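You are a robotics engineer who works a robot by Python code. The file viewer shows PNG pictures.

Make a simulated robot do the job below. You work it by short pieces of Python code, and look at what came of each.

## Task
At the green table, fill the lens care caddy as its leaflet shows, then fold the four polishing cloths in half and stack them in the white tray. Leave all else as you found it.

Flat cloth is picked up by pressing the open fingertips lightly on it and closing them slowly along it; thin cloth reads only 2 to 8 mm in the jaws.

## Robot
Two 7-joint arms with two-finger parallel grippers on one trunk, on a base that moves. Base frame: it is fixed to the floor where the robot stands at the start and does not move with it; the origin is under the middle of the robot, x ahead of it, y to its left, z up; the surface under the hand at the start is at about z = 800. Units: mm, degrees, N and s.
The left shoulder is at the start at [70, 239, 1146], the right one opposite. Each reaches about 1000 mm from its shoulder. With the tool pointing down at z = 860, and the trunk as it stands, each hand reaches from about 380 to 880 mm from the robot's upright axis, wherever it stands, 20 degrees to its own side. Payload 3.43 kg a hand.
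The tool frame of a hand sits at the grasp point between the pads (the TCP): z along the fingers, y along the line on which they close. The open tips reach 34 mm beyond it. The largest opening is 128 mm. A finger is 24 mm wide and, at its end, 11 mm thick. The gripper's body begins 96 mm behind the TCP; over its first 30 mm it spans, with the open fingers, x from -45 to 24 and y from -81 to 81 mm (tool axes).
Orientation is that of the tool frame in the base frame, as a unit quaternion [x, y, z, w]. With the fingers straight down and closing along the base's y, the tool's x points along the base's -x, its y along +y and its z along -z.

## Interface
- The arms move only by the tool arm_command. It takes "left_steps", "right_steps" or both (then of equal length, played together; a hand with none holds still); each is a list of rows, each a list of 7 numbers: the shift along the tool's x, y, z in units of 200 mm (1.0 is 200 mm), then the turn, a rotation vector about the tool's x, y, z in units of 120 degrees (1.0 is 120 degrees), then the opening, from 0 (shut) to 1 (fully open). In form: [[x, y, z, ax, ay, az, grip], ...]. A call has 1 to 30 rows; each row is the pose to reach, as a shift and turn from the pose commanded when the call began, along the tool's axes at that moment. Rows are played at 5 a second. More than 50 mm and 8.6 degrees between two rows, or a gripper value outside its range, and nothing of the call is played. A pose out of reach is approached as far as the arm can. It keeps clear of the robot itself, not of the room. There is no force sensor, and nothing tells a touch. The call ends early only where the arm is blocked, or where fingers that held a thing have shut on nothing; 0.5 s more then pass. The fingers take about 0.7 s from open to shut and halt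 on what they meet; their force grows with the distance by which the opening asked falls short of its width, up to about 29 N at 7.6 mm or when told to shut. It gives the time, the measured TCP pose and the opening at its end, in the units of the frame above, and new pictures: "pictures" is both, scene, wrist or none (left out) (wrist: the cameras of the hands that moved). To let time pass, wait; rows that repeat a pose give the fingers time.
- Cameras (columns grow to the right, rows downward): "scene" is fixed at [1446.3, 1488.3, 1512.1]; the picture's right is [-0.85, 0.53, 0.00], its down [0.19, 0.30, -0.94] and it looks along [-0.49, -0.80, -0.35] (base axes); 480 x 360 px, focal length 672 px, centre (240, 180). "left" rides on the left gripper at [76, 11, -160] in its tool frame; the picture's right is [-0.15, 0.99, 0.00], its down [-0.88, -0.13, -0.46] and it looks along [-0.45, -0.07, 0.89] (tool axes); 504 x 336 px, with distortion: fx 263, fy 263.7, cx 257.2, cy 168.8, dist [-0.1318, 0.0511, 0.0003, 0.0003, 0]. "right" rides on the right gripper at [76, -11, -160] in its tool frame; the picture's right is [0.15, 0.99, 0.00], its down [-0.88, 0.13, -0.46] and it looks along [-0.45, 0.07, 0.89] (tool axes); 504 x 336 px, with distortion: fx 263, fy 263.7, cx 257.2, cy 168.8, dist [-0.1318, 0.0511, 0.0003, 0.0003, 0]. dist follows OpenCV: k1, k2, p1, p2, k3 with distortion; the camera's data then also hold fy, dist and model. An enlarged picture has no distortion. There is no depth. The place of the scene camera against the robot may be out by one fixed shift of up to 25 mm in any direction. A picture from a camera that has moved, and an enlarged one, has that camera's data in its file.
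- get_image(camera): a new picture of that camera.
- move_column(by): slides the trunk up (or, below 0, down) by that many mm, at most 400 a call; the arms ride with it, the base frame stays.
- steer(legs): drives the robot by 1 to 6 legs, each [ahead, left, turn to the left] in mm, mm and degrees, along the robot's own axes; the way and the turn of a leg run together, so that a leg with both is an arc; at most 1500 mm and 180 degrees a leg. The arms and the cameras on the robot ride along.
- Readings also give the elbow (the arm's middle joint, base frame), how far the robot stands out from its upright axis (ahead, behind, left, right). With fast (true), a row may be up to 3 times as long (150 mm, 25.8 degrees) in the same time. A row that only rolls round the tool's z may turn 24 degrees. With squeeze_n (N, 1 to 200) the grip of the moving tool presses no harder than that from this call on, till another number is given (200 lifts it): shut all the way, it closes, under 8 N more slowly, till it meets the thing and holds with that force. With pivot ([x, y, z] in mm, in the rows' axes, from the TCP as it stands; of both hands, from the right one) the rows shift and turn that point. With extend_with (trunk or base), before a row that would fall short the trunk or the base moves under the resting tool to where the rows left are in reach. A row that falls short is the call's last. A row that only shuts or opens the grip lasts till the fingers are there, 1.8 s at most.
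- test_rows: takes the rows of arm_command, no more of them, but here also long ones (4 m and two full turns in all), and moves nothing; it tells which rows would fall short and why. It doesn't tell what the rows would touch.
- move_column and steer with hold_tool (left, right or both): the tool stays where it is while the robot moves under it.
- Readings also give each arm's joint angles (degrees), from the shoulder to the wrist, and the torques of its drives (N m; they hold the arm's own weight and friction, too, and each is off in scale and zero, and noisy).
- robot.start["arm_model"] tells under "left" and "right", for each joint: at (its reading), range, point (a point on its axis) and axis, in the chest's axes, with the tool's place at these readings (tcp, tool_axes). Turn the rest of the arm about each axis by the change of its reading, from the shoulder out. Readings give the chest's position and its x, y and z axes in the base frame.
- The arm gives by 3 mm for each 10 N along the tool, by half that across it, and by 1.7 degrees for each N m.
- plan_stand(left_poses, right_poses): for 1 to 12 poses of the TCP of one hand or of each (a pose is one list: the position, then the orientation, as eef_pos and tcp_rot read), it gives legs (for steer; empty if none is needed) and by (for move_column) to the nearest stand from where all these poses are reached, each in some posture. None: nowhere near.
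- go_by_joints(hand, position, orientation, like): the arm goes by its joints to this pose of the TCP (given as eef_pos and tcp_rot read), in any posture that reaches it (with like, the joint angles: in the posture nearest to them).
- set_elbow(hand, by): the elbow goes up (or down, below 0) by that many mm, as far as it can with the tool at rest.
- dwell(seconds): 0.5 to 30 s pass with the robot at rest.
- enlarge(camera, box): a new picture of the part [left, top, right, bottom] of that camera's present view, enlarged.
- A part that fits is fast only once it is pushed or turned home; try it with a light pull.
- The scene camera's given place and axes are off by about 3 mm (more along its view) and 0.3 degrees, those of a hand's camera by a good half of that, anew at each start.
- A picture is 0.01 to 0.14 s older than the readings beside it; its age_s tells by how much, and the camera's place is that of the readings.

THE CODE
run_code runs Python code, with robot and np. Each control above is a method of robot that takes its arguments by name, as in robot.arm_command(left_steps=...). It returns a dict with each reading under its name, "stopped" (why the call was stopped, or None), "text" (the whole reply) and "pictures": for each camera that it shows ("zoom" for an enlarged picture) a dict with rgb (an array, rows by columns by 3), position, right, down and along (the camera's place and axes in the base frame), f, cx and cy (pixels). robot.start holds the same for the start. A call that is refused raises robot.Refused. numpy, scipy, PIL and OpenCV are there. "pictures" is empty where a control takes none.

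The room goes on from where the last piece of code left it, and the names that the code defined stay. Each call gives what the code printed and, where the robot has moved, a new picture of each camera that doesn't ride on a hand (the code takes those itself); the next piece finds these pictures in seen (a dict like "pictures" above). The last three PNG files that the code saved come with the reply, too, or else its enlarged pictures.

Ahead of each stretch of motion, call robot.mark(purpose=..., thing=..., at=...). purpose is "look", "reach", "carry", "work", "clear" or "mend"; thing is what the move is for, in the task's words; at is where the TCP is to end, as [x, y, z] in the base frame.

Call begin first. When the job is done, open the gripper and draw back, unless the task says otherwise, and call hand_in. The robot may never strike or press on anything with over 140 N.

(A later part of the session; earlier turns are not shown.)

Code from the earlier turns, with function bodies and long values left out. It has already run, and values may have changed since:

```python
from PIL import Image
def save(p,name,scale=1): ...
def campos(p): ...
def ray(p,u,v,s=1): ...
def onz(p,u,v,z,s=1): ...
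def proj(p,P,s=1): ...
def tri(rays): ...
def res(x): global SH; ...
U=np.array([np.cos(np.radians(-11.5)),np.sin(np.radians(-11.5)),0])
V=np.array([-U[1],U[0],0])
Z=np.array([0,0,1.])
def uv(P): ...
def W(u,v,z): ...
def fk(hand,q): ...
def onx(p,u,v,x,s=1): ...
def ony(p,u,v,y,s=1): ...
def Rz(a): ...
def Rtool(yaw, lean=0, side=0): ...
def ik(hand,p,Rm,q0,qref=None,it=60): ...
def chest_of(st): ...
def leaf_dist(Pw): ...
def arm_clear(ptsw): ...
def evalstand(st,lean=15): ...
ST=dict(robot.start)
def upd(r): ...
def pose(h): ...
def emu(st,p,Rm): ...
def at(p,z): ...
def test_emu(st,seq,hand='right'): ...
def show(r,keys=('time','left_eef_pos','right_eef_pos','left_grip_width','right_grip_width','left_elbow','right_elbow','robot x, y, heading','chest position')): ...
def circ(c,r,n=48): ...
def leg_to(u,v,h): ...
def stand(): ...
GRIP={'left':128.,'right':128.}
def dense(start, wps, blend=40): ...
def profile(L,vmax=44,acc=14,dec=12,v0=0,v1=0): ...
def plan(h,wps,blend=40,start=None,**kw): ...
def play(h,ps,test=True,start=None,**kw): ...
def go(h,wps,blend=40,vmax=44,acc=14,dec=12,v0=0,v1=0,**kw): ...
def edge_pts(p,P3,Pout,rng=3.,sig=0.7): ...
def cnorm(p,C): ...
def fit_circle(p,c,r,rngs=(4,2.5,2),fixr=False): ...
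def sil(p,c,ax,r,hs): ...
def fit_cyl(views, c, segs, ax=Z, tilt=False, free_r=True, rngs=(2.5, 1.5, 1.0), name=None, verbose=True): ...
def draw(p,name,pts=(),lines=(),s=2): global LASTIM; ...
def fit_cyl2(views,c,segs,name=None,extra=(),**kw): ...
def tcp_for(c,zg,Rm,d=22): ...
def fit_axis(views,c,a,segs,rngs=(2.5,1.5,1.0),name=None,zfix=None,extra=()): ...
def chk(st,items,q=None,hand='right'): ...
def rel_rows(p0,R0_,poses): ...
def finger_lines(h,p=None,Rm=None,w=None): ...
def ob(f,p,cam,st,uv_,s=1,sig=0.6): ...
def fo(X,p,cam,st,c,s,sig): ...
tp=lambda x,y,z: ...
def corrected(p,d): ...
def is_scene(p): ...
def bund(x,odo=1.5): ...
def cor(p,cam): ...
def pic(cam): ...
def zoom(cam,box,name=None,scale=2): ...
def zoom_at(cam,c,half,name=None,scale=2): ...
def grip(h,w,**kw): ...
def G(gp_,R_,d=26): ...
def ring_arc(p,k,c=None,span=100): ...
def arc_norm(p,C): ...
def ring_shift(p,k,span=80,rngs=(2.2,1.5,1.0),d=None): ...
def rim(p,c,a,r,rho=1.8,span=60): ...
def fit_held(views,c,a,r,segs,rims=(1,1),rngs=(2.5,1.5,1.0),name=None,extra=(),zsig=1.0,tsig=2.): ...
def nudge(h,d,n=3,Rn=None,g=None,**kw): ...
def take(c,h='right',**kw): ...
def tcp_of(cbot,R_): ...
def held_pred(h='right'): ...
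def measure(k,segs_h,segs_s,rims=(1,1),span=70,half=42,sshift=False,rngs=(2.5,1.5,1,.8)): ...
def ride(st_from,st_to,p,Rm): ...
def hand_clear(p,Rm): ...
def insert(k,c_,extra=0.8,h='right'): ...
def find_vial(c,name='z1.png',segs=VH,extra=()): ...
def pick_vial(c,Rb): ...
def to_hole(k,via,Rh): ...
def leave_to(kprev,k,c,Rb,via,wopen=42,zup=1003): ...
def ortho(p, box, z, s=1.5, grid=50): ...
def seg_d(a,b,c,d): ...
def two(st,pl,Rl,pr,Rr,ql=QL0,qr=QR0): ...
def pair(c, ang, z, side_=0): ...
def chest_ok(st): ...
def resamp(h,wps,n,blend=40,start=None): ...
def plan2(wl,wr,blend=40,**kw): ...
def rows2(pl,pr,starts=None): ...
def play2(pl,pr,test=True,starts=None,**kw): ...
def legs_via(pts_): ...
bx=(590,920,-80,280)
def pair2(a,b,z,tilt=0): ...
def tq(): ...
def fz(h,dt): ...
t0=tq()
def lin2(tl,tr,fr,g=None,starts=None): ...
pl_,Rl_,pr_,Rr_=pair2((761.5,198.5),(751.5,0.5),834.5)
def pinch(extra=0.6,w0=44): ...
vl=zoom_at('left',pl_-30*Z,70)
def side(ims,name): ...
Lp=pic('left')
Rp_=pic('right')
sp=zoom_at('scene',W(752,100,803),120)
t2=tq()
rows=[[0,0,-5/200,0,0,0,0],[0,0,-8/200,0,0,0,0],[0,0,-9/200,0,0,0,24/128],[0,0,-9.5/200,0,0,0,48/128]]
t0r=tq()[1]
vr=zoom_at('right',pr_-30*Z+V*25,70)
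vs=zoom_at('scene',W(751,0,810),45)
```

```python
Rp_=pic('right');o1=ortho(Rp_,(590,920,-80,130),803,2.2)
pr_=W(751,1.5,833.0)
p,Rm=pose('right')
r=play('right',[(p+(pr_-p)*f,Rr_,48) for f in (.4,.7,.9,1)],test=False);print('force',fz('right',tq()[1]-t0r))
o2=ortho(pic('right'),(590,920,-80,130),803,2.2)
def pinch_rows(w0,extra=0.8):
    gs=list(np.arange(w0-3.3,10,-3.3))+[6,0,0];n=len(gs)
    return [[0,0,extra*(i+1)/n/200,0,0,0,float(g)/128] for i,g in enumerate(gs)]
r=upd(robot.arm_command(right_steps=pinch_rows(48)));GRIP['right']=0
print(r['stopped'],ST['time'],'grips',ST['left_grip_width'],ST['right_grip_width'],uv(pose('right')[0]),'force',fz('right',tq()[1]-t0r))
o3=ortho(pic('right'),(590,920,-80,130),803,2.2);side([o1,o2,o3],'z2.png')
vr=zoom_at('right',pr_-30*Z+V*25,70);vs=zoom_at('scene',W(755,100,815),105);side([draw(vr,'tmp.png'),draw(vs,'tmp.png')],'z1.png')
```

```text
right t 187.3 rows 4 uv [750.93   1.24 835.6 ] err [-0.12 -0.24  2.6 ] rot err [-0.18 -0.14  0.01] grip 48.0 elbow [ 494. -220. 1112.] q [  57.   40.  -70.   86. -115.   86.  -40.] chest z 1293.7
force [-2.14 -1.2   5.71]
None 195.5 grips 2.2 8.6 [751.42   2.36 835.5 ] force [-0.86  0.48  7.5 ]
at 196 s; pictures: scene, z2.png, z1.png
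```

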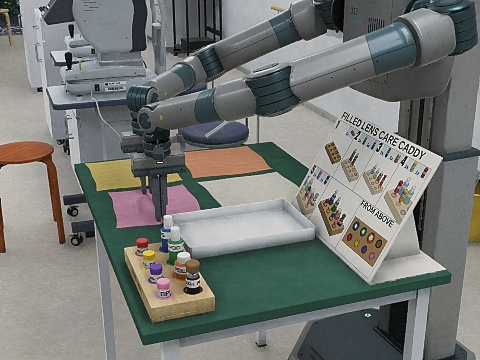

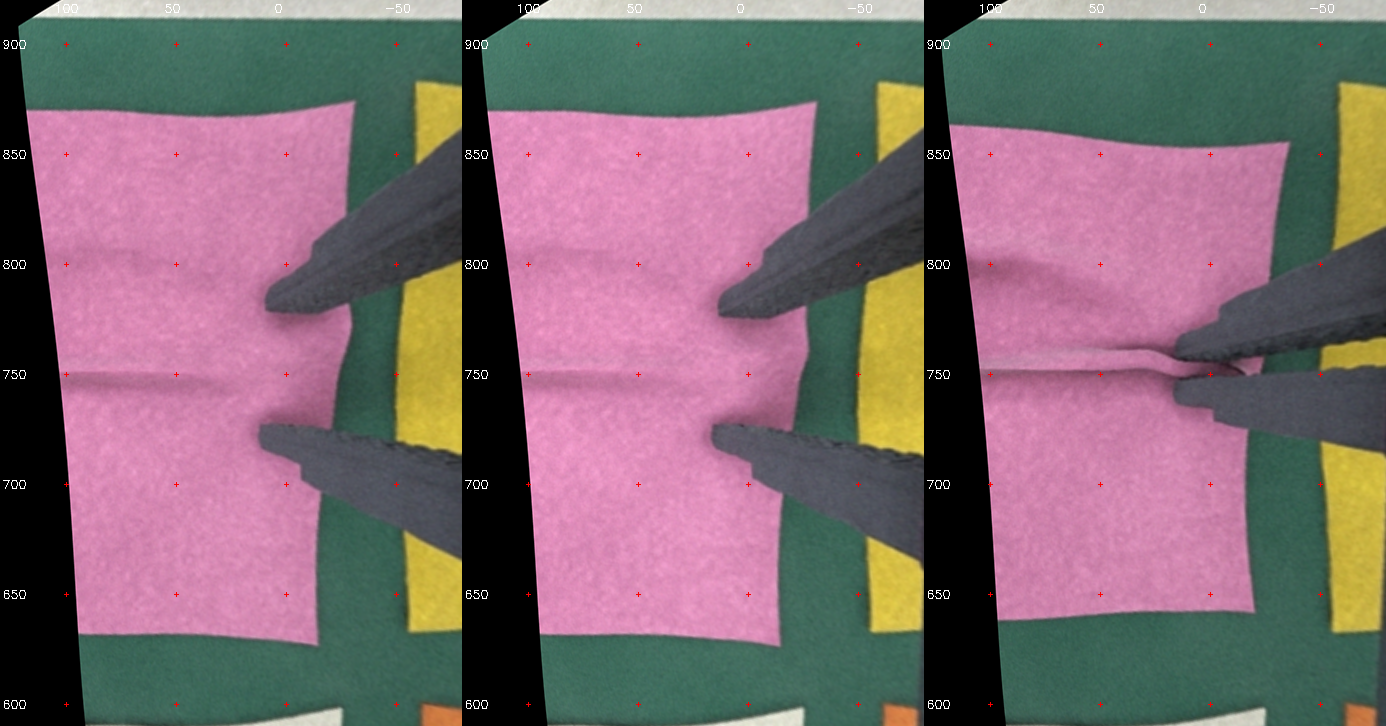

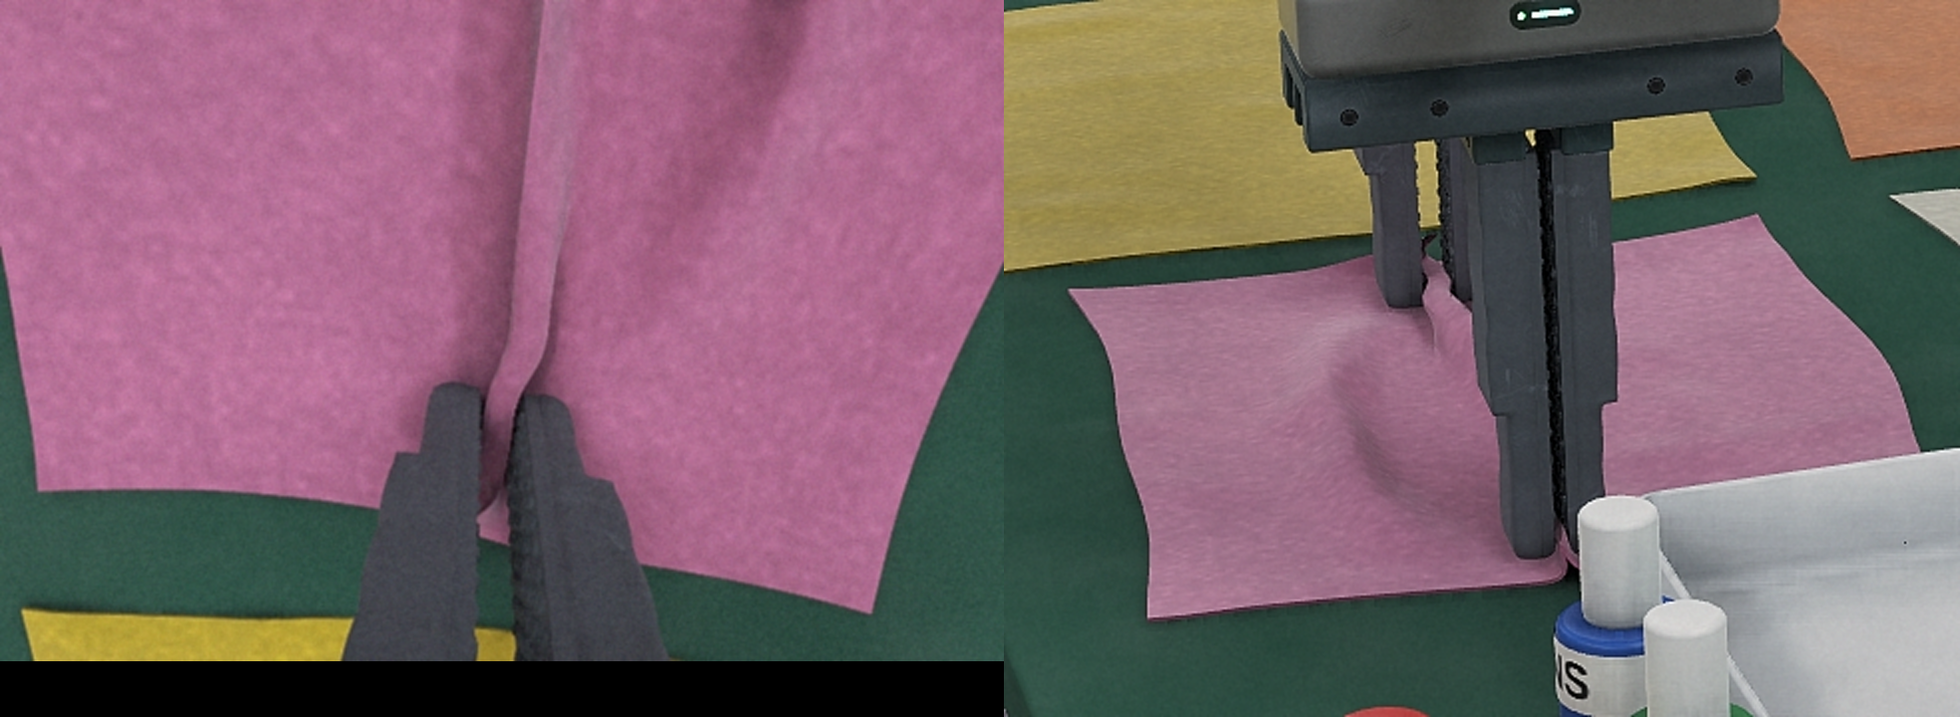

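```python
robot.mark(purpose='work',thing='pink polishing cloth',at=list(W(750,100,975)))
pl_,Rl_,pr_,Rr_=pair2((755,199.5),(745,0.5),975)
A,Bq=plan2([(pl_,Rl_,0)],[(pr_,Rr_,0)],vmax=17,acc=5,dec=5)
r=play2(A,Bq)
vs=zoom_at('scene',W(750,100,880),105,'z1.png',3)
side([draw(pic('left'),'tmp.png'),draw(pic('right'),'tmp.png')],'z2.png')
```

```text
left t 198.1 rows 11 uv [755.25 199.68 973.3 ] err [ 0.25  0.18 -1.7 ] rot [-0.07  0.09 -0.16] grip 2.2 elbow [ 574.  485. 1266.] q [ 87.   0. -99.  68.  90. -81. -29.] clear 155
right t 198.1 rows 11 uv [744.6    0.25 971.2 ] err [-0.4  -0.25 -3.8 ] rot [ 0.25  0.05 -0.16] grip 8.6 elbow [ 506. -241. 1171.] q [  66.   43.  -66.   96. -107.   98.  -36.] clear 292
at 200 s; pictures: scene, z1.png, z2.png
```

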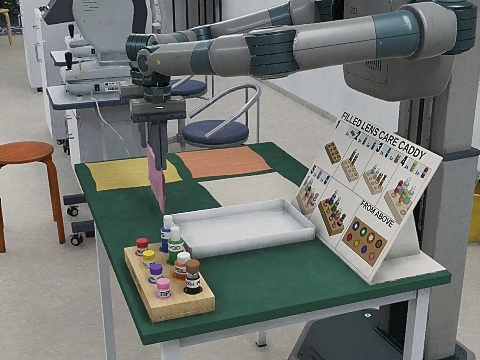

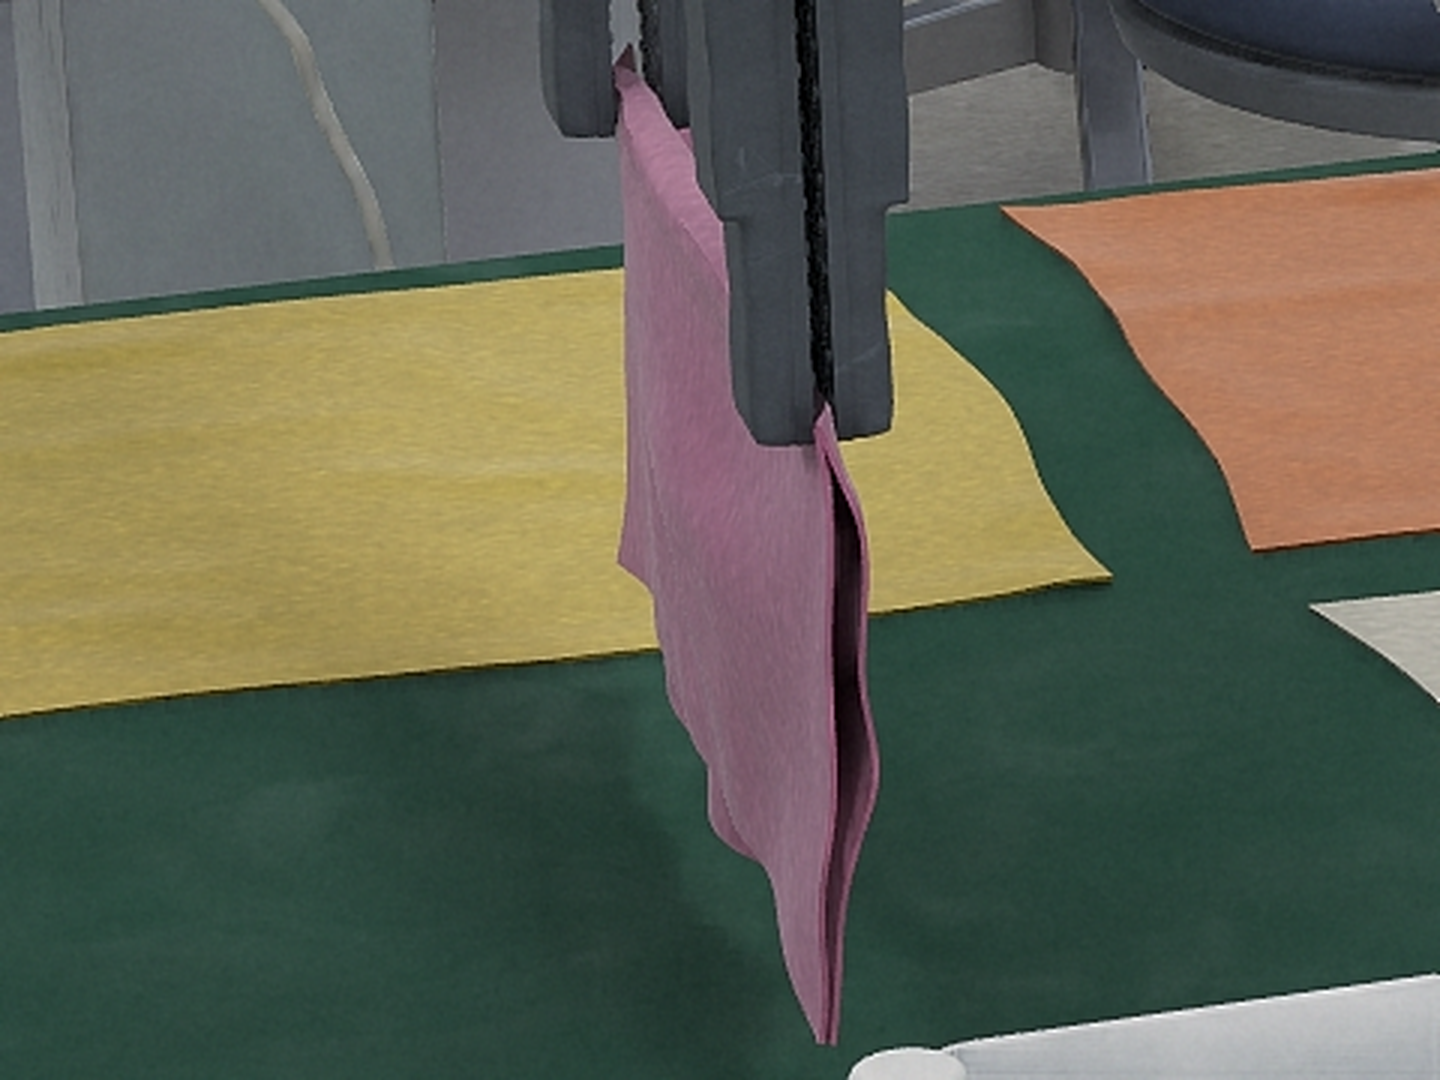

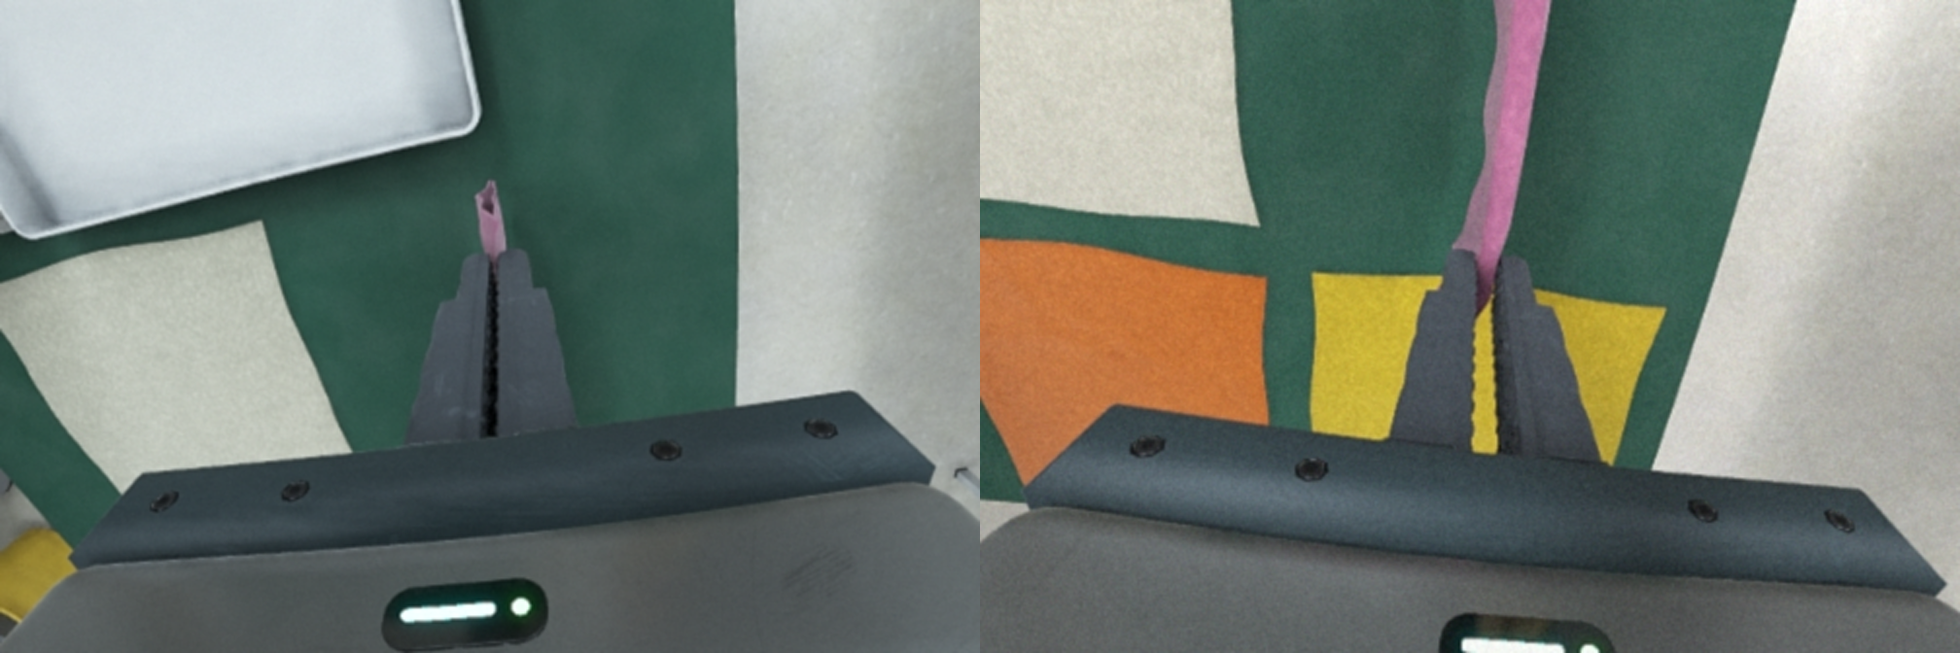

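```python
Lp=pic('left')
X,e=tri([ray(vs,828,1042,3),ray(Lp,490*2016/1960,182*2016/1960,2)]);print('corner',uv(X),e,'hang',pose('left')[0][2]-34-X[2])
def pair_state():
    a,b=pose('left')[0],pose('right')[0];m=uv((a+b)/2);d=uv(b-a);return np.array([m[0],m[1],m[2],np.degrees(np.arctan2(d[1],d[0])),np.hypot(d[0],d[1])/2])
def pair_path(keys,g=0,**kw):
    # keys: (u,v,z,angle,half spacing); smooth path through them for both hands
    from scipy.interpolate import PchipInterpolator
    K=np.vstack([pair_state()]+[np.array(k,float) for k in keys])
    seg=[max(np.linalg.norm(b[:3]-a[:3])+abs(np.radians(b[3]-a[3]))*a[4]*.8,abs(b[3]-a[3])*5.8,1e-3) for a,b in zip(K[:-1],K[1:])]
    S=np.r_[0,np.cumsum(seg)];f=PchipInterpolator(S,K);A=[];Bq=[]
    for s in profile(S[-1],**kw):
        u,v,z,a,hs=f(s);d=np.cos(np.radians(a))*U+np.sin(np.radians(a))*V;R_=Rtool(a,0)
        A.append((W(u,v,z)-d*hs,R_,g));Bq.append((W(u,v,z)+d*hs,R_,g))
    return A,Bq
ps_=pair_state();print(ps_);hs=ps_[4]
robot.mark(purpose='carry',thing='pink polishing cloth',at=list(W(598,400,846)))
A,Bq=pair_path([(680,135,998,-52,hs),(615,205,1004,-12,hs),(598.5,272,1000,0,hs)],vmax=34,acc=8,dec=6)
r=play2(A,Bq)
vs=zoom_at('scene',W(598,280,890),125,'z1.png',3)
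side([draw(pic('left'),'tmp.png'),draw(pic('right'),'tmp.png')],'z2.png')
```

```text
corner [756.67 216.51 823.29] [4.2, 4.2] hang 116.0092344056211
[749.92  99.97 972.25 -93.06  99.86]
STOPPED stopped in row 18 (right hand): the held thing left the tool; the commanded pose is now the measured one
left t 204.4 rows 21 uv [ 505.89  246.61 1002.3 ] err [  7.25 -25.39   2.3 ] rot [-0.01 -0.11 -5.18] grip 2.2 elbow [ 566.  575. 1289.] q [ 90.  12. -99. 123.  84. -82. 102.] clear 162
right t 204.4 rows 21 uv [ 704.95  228.74 1001.7 ] err [  6.59 -43.26   1.7 ] rot [-0.09  0.24 -5.18] grip 0.0 elbow [ 585.  -84. 1190.] q [  74.   20.  -75.   95. -104.  100. -100.] clear 278
at 206 s; pictures: scene, z1.png, z2.png
```

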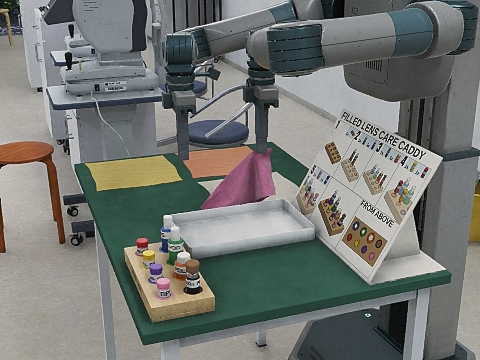

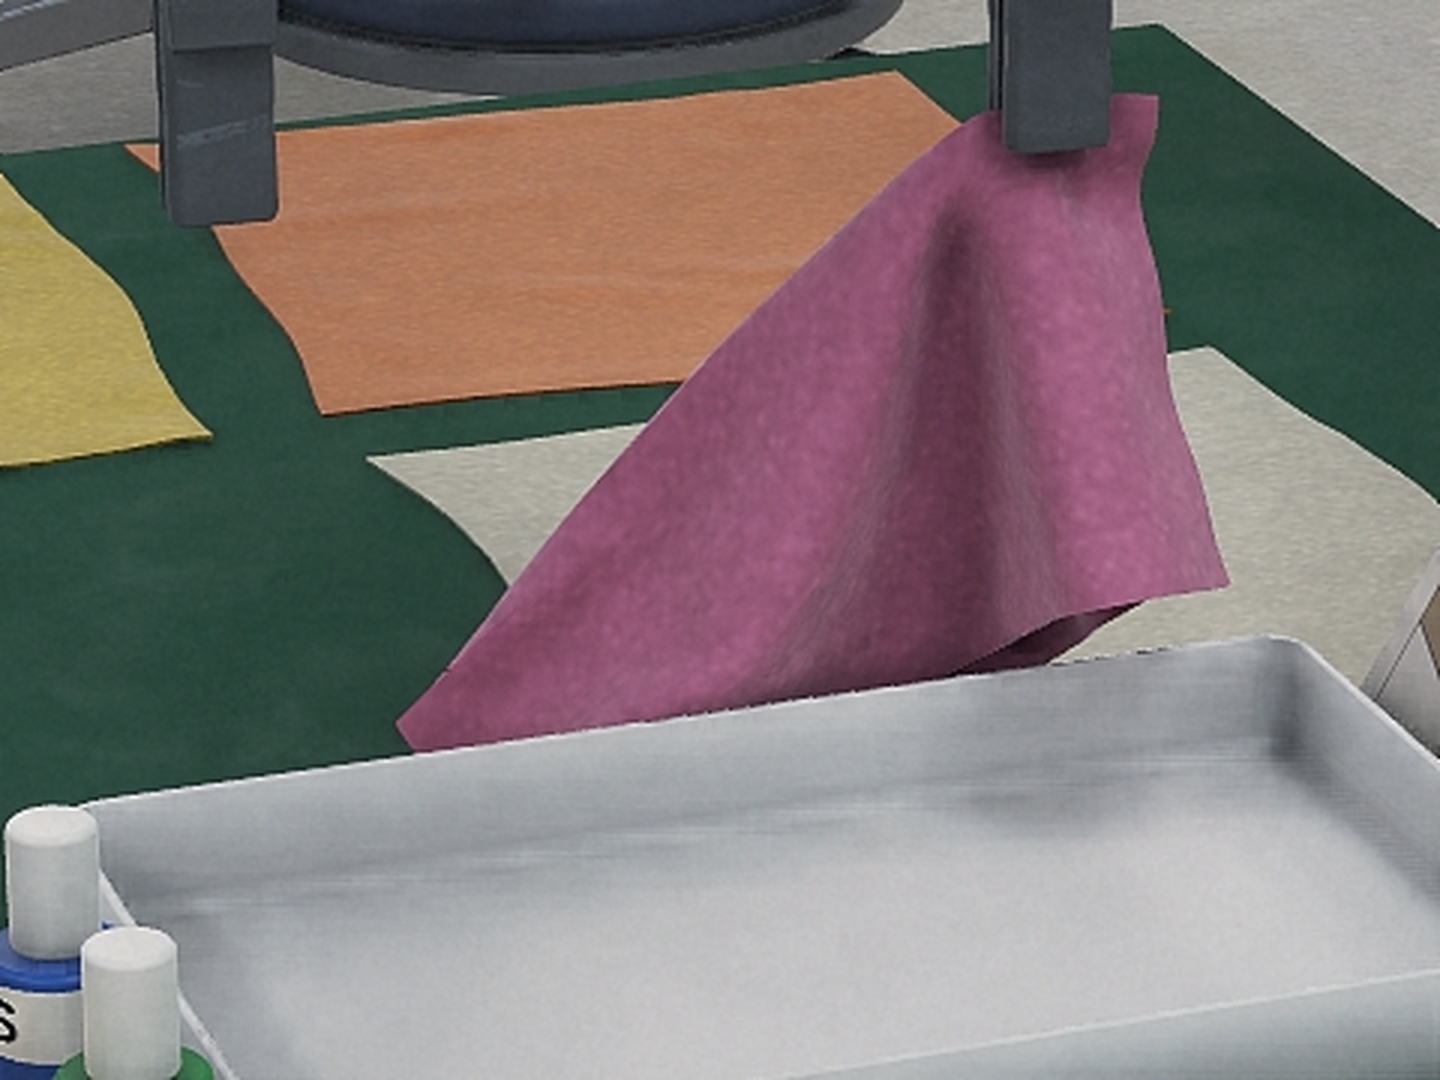

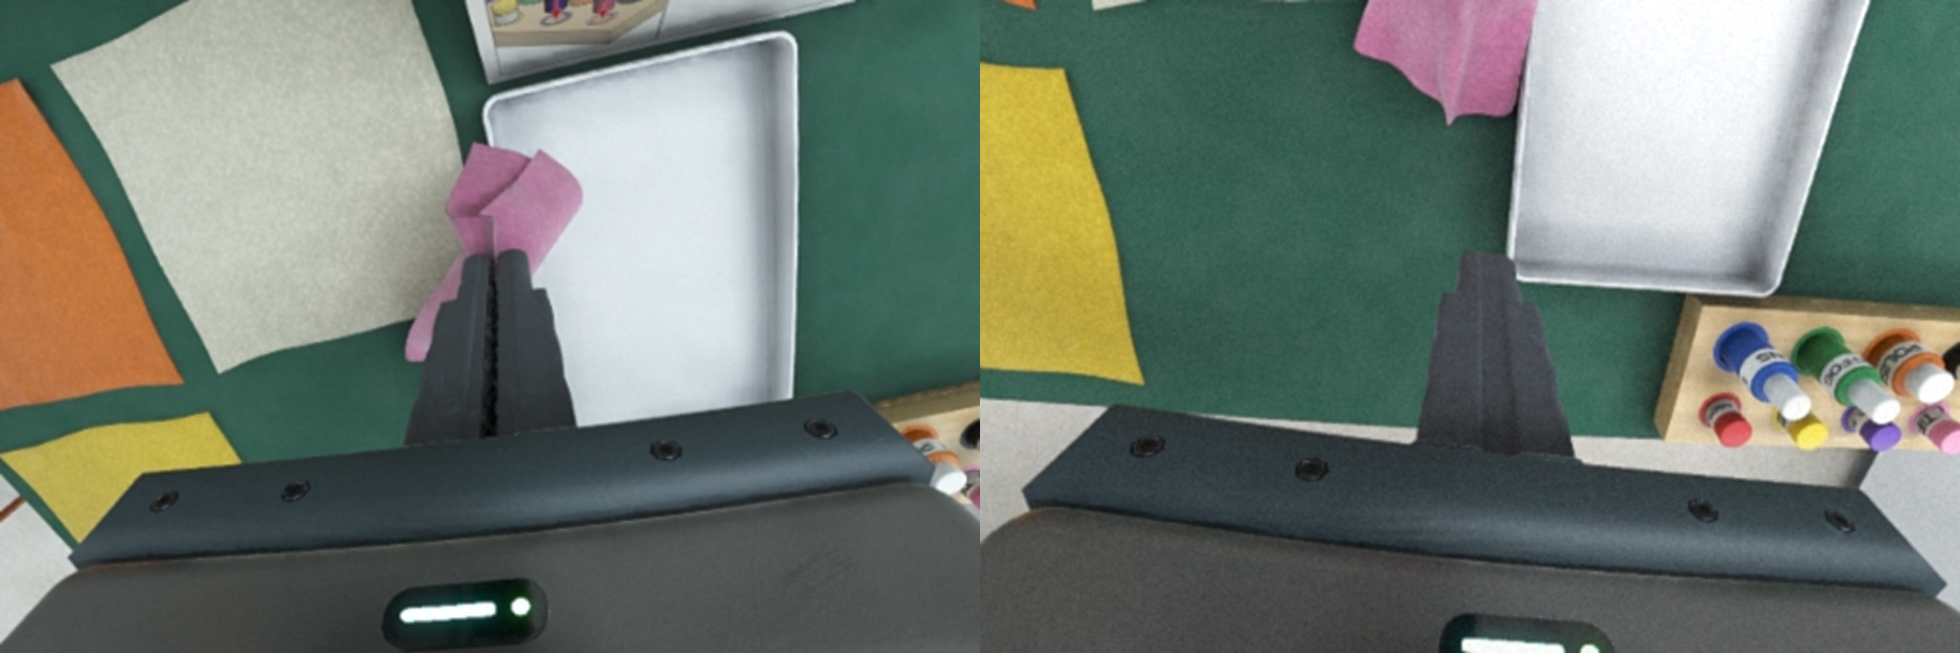

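```python
vr=zoom('right',[160,0,320,106],'z1.png',3)
vs2=zoom_at('scene',W(600,215,850),65,'z2.png',3)
vl=zoom('left',[170,50,350,200],'z3.png',2)
R11=pic('right')
print(uv(tri([ray(vs,397,722,3),ray(R11,483,127,2)])[0]),tri([ray(vs,397,722,3),ray(R11,483,127,2)])[1])
```

```text
[656.5  206.57 824.46] [0.4, 0.4]
at 206 s; pictures: z1.png, z2.png, z3.png
```

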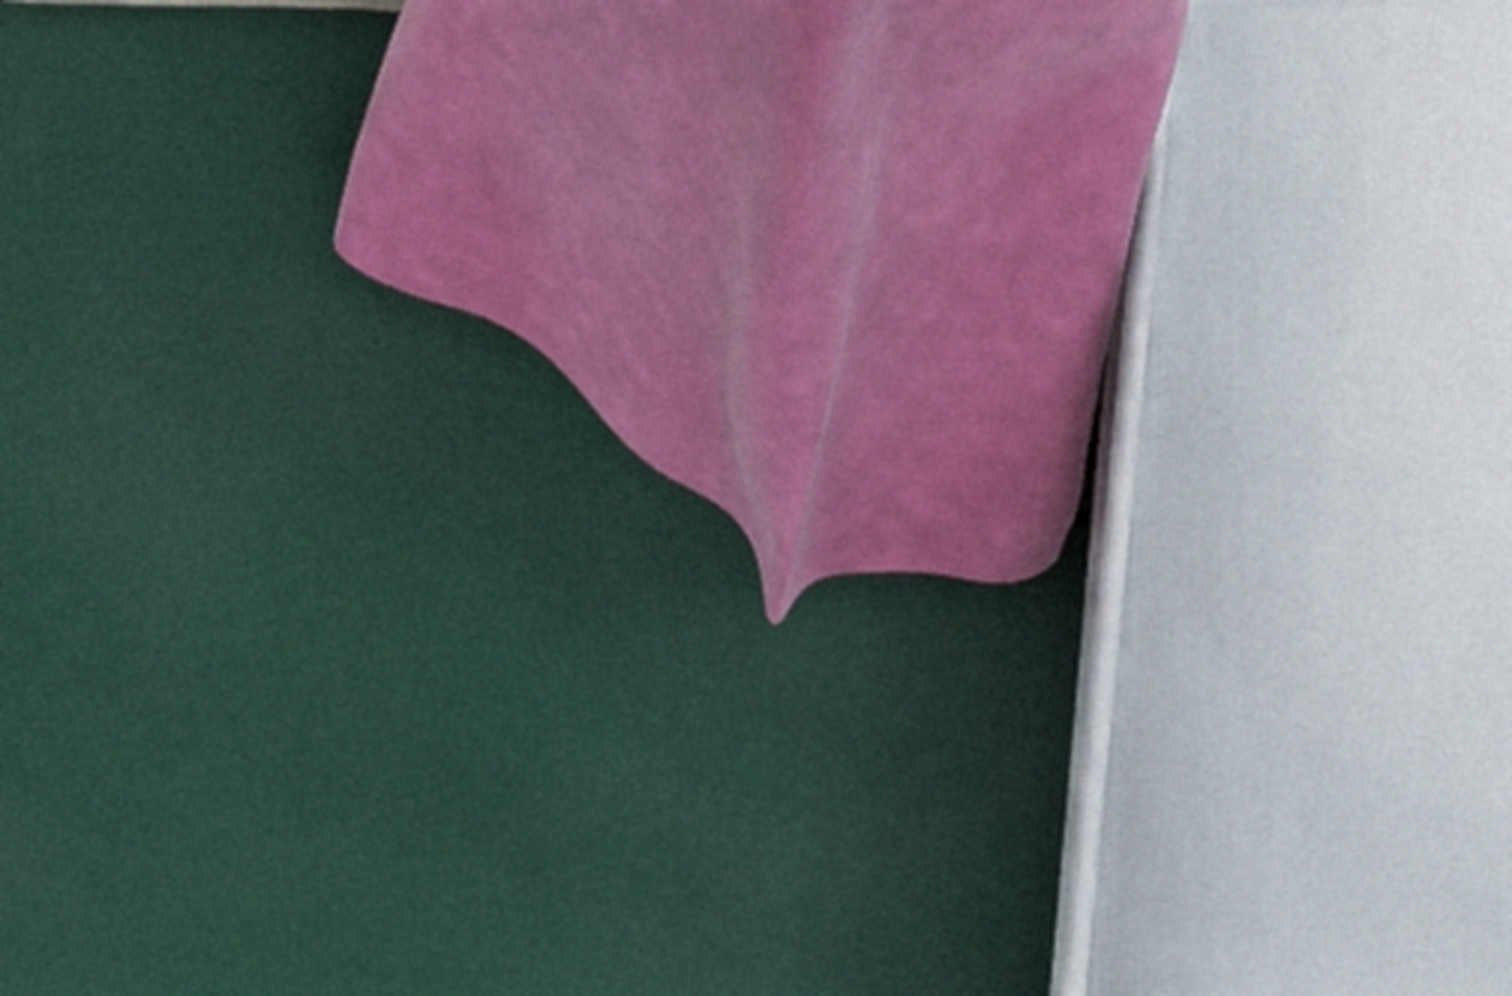

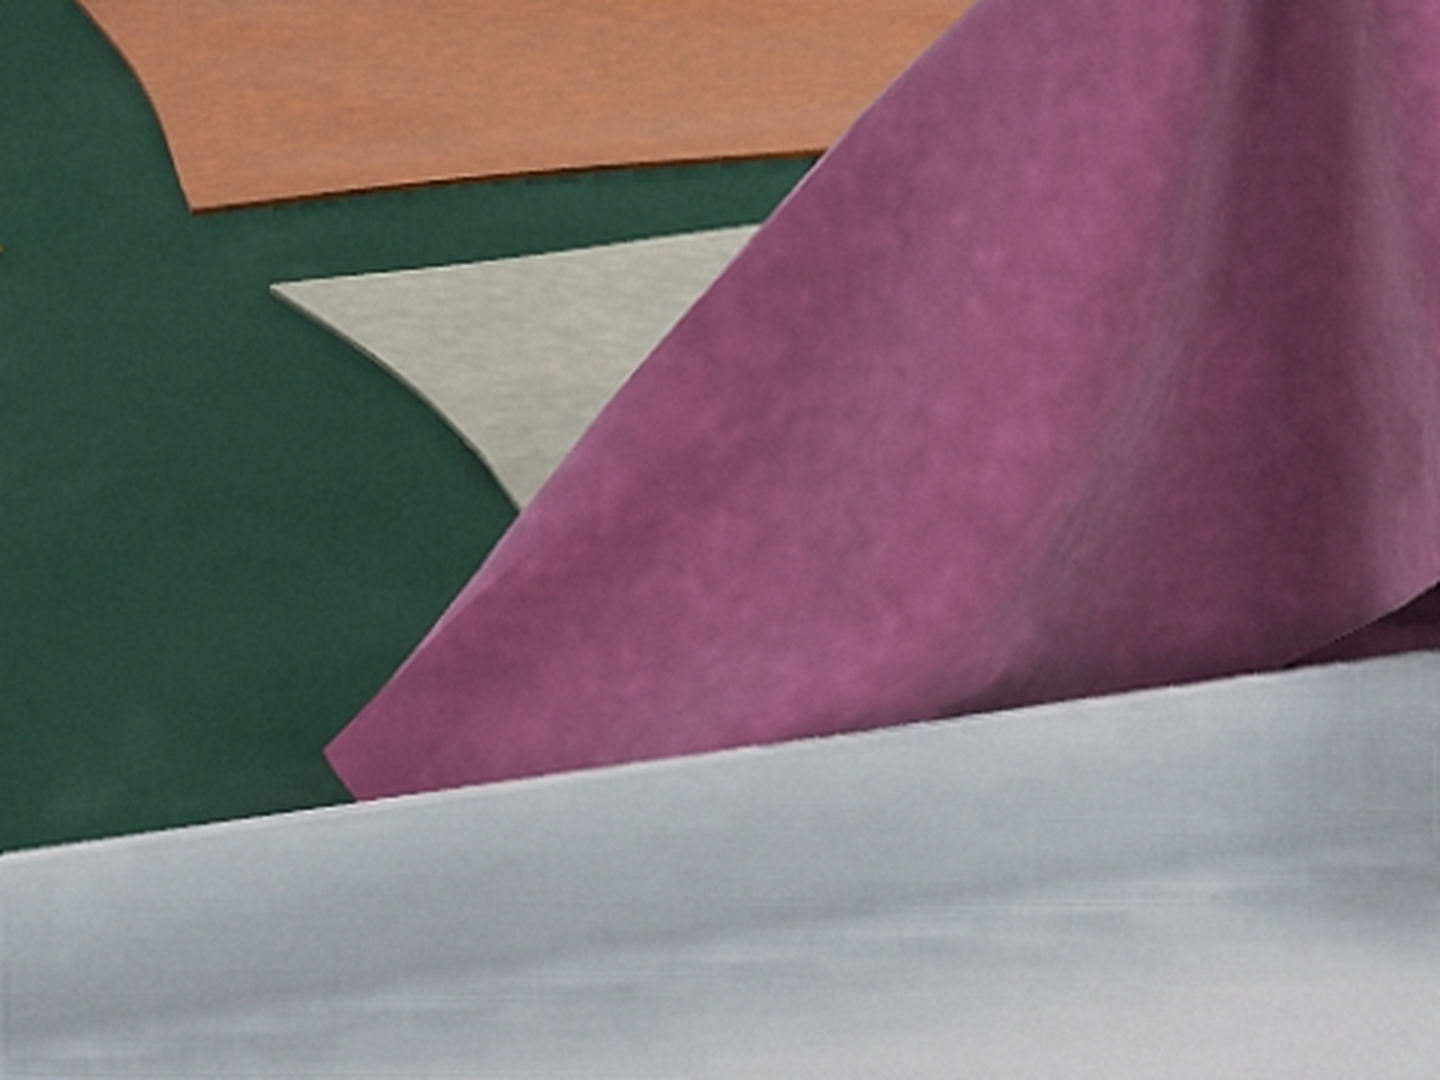

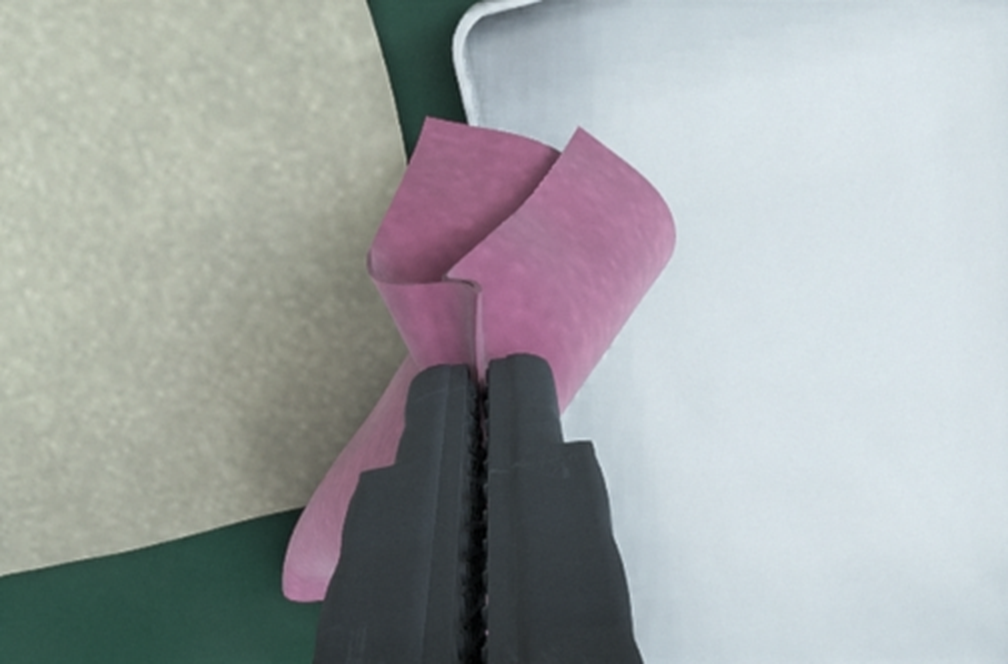

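```python
o,d1=ray(vr,777,622,3);_,d2=ray(vr,815,200,3);n=np.cross(d1,d2)
RP=[]
for c in [(325,750),(420,640),(520,510),(640,365),(760,222)]:
    os_,ds=ray(vs2,*c,3);RP.append(os_+ds*((o-os_)@n)/(ds@n));print(uv(RP[-1]),np.linalg.norm(RP[-1]-RP[0]))
dr=RP[0]-RP[3];dr/=np.linalg.norm(dr);ang=np.degrees(np.arctan2(dr@V,dr@U));print('ang',ang,'slope',np.degrees(np.arcsin(-dr[2])))
Rg=Rtool(ang,-40);top=RP[0]-dr*32;pg=top+Rg[:,2]*20-Rg[:,2]*34
print('tip',uv(pg+Rg[:,2]*34),'lowest corner z',min((pg+Rg@np.array([x,0,34]))[2] for x in(-12,12)))
p,Rm=pose('right')
GRIP['right']=0
ps=plan('right',[(pg-Rg[:,2]*75+[0,0,15],Rg,34),(pg-Rg[:,2]*40,Rg,34)],vmax=30,acc=10,dec=7)
print(robot.test_rows(right_steps=rel_rows(p,Rm,ps+[(pg,Rg,34)]))['text'])
robot.mark(purpose='mend',thing='pink polishing cloth',at=list(pg))
r=play('right',ps)
vr=zoom_at('right',top,60);vs2=zoom_at('scene',top,65)
fl=finger_lines('right',pg,Rg,34)
side([draw(vr,'tmp.png',pts=RP,lines=fl),draw(vs2,'tmp.png',pts=RP,lines=fl)],'z1.png')
```

```text
[656.75 206.54 823.96] 0.0
[643.13 208.2  839.18] 20.49589851971365
[628.82 210.05 857.32] 43.64916169464244
[611.73 212.19 877.33] 70.05412857345918
[594.7  214.3  896.96] 96.12807252333704
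ang -7.15692937973092 slope 49.62830071283928
tip [623.43 210.72 833.02] lowest corner z 825.3036438496152
every row is in reach
right t 208.9 rows 12 uv [670.53 205.3  889.4 ] err [ 0.01  0.52 -0.3 ] rot err [-0.32 -0.14  0.03] grip 33.0 elbow [ 578.  -43. 1145.] q [  69.   15.  -85.   60.  -75.  102. -123.] chest z 1294.1
at 209 s; pictures: scene, z1.png
```

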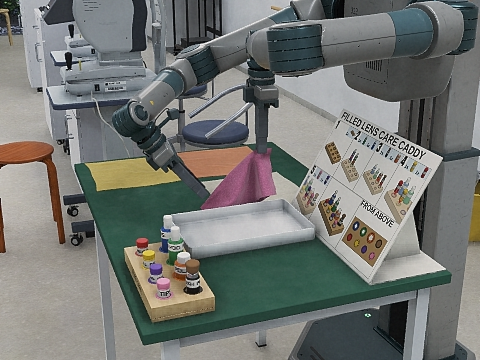

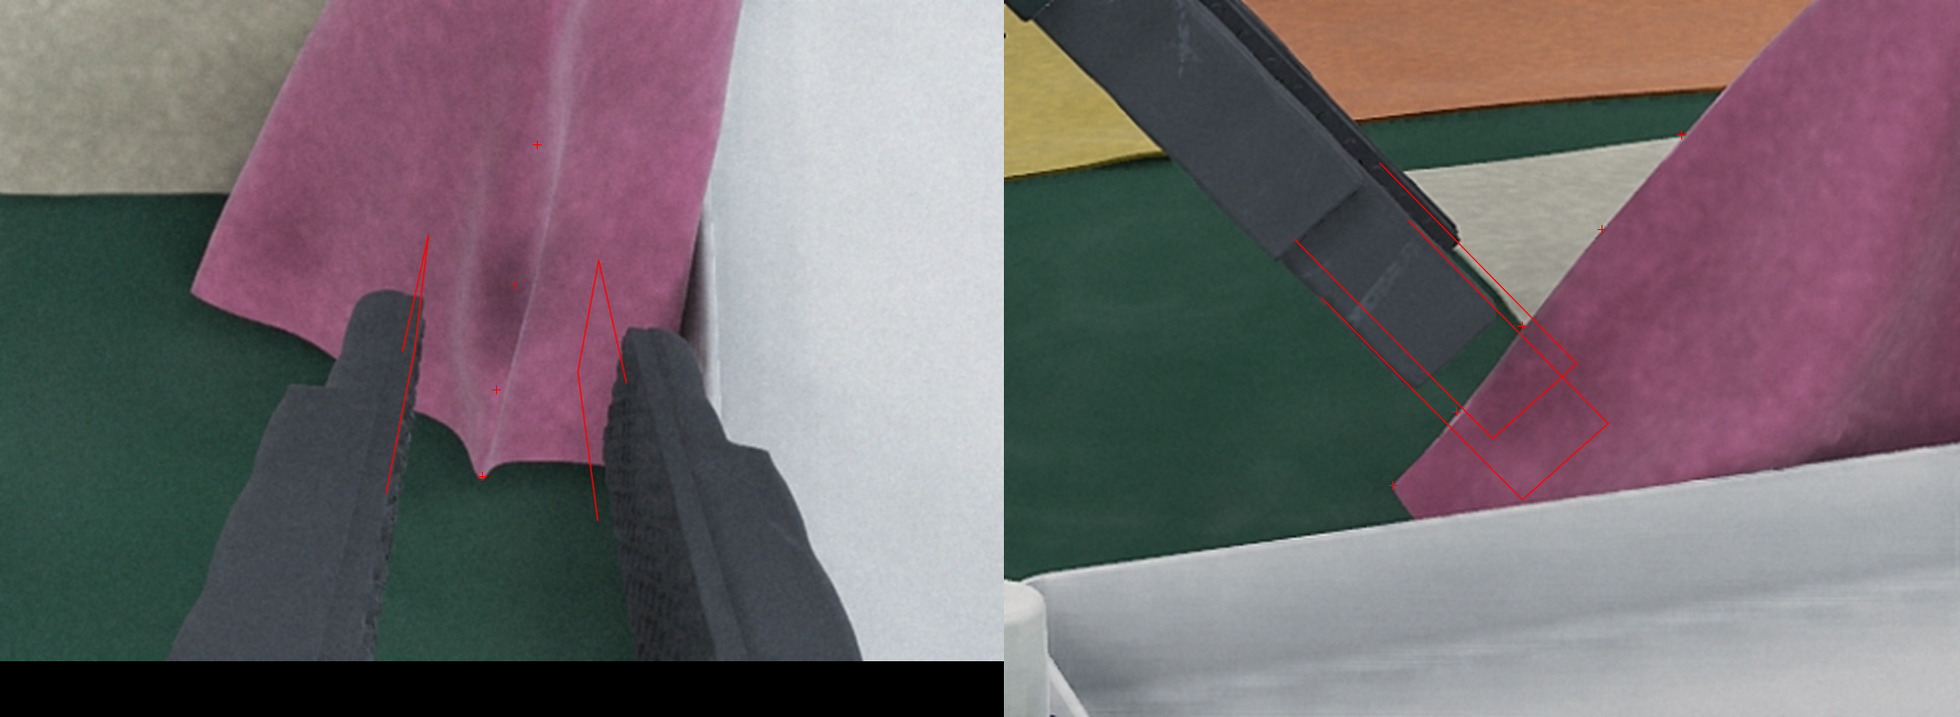

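```python
pg=top+Rg[:,2]*23-Rg[:,2]*34-V*0.5
r=go('right',[(pg,Rg,38)],vmax=14,acc=7,dec=5)
va=zoom_at('right',top,60)
r=upd(robot.arm_command(right_steps=[[0,0,1/200,0,0,0,24/128],[0,0,2/200,0,0,0,12/128],[0,0,2/200,0,0,0,0]]));GRIP['right']=0
print(r['stopped'],ST['time'],'grips',ST['left_grip_width'],ST['right_grip_width'])
vr=zoom_at('right',top,60);vs2=zoom_at('scene',top,65)
side([draw(va,'tmp.png'),draw(vr,'tmp.png')],'z1.png');save(vs2,'z2.png',2)
```

```text
right t 210.3 rows 5 uv [643.85 207.53 857.5 ] err [ 0.6  -0.33  0.74] rot err [0.41 0.22 0.16] grip 37.1 elbow [ 568.  -53. 1123.] q [  66.   16.  -85.   64.  -76.   99. -122.] chest z 1294.0
None 211.5 grips 2.2 2.2
at 212 s; pictures: scene, z1.png, z2.png
```

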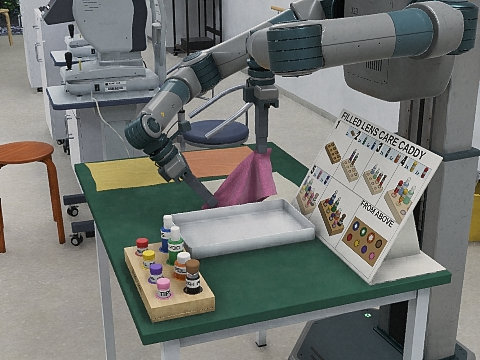

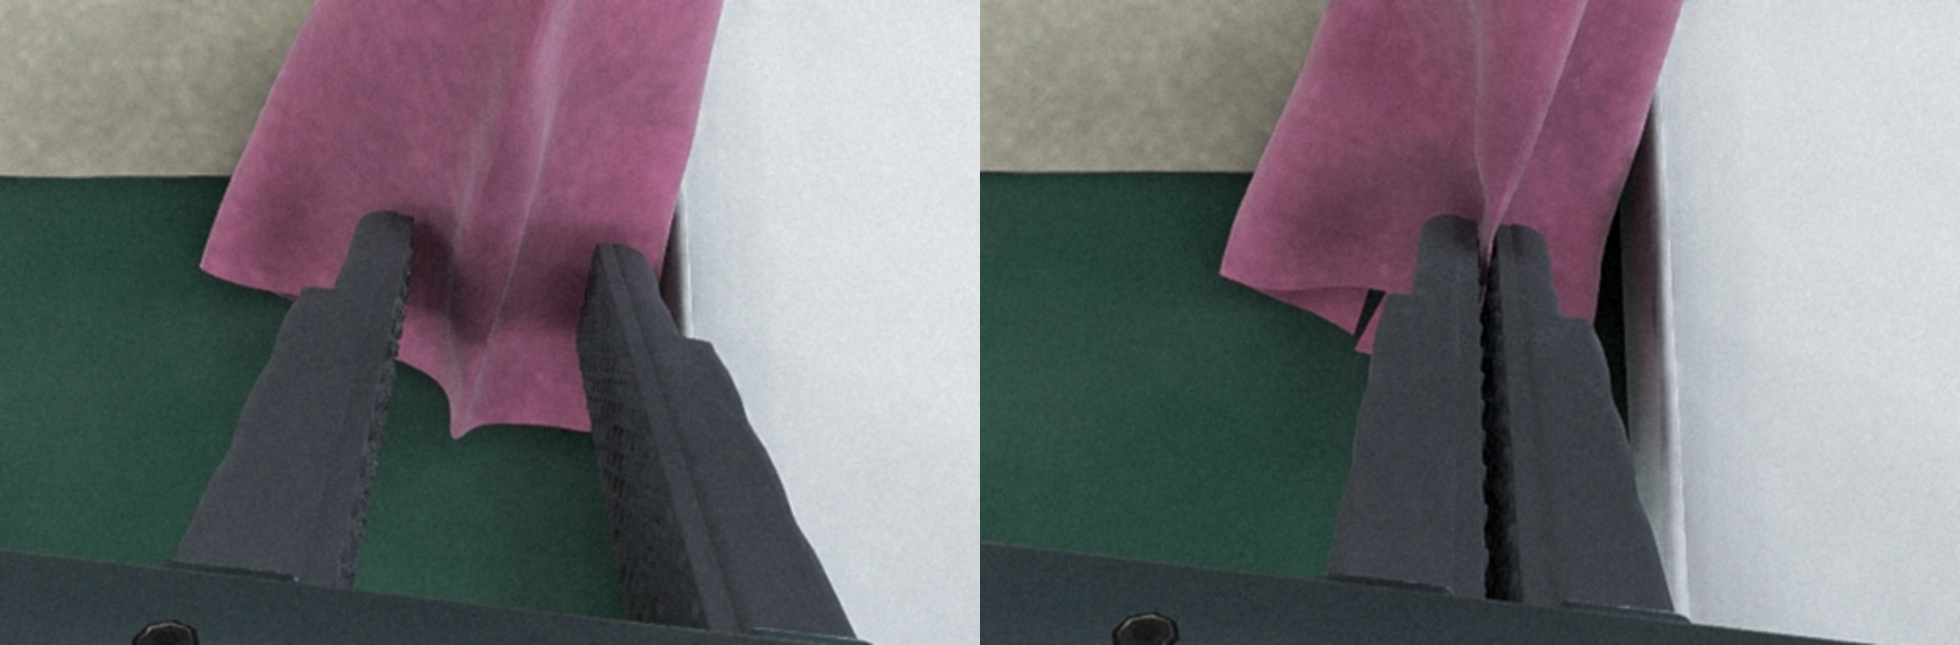

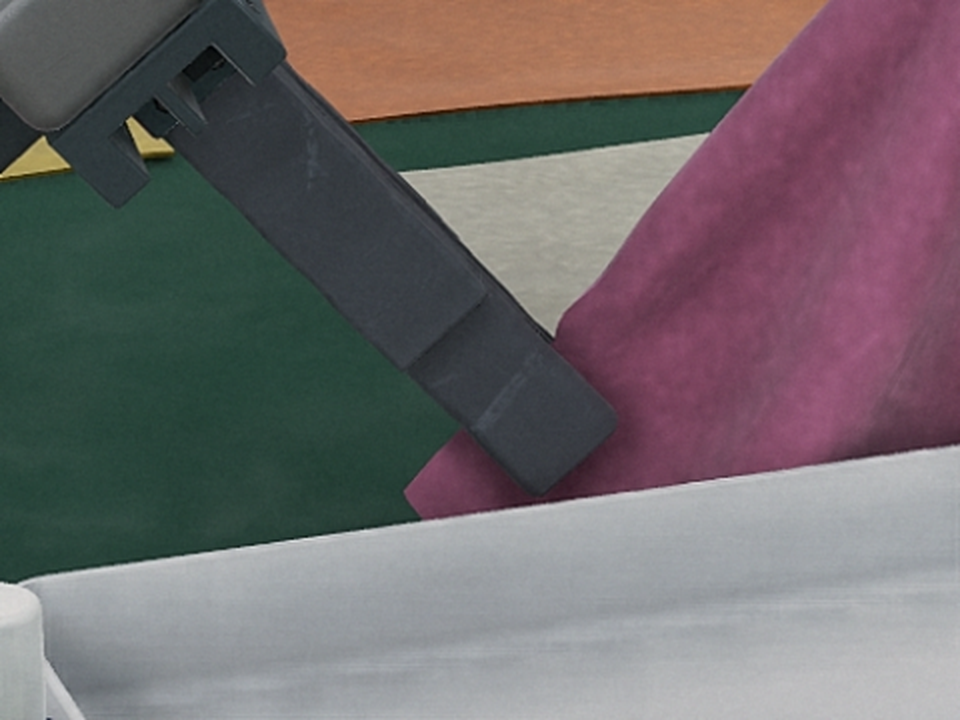

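```python
pL,RL=pose('left');pR,RR_=pose('right')
aL=pL+RL[:,2]*29;aR=pR+RR_[:,2]*25;d0=uv(aR-aL);print(np.linalg.norm(d0))
az0=np.degrees(np.arctan2(d0[1],d0[0]));el0=np.degrees(np.arcsin(d0[2]/np.linalg.norm(d0)));D0=np.linalg.norm(d0)
aL1=W(505.5,240,975)
A=[];Bq=[]
for s in profile(240,vmax=22,acc=6,dec=5)/240:
    a=aL+(aL1-aL)*s;azs=az0*(1-s);el=el0*(1-s);Dd=D0+(185-D0)*s
    b=a+Dd*(np.cos(np.radians(el))*(np.cos(np.radians(azs))*U+np.sin(np.radians(azs))*V)+np.sin(np.radians(el))*Z)
    Rl_=Rtool(-5.2*(1-s),0);Rr_=Rtool(ang*(1-s),-40*(1-s))
    A.append((a-Rl_[:,2]*29,Rl_,0));Bq.append((b-Rr_[:,2]*25,Rr_,0))
robot.mark(purpose='mend',thing='pink polishing cloth',at=list(Bq[-1][0]))
r=play2(A,Bq)
vs=zoom_at('scene',W(598,240,900),115,'z1.png',3)
side([draw(pic('left'),'tmp.png'),draw(pic('right'),'tmp.png')],'z2.png')
```

```text
185.64133178220547
left t 215.7 rows 14 uv [ 505.52  239.9  1004.  ] err [ 0.02 -0.1   0.  ] rot [0.13 0.1  0.02] grip 2.2 elbow [ 567.  568. 1288.] q [ 90.  12. -99. 122.  85. -83. 107.] clear 162
right t 215.7 rows 14 uv [ 691.13  239.5  1000.  ] err [ 0.63 -0.5   0.  ] rot [-0.07  0.47 -0.09] grip 2.2 elbow [ 594.  -85. 1235.] q [  82.   21.  -86.   97.  -98.   92. -100.] clear 283
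at 216 s; pictures: scene, z1.png, z2.png
```

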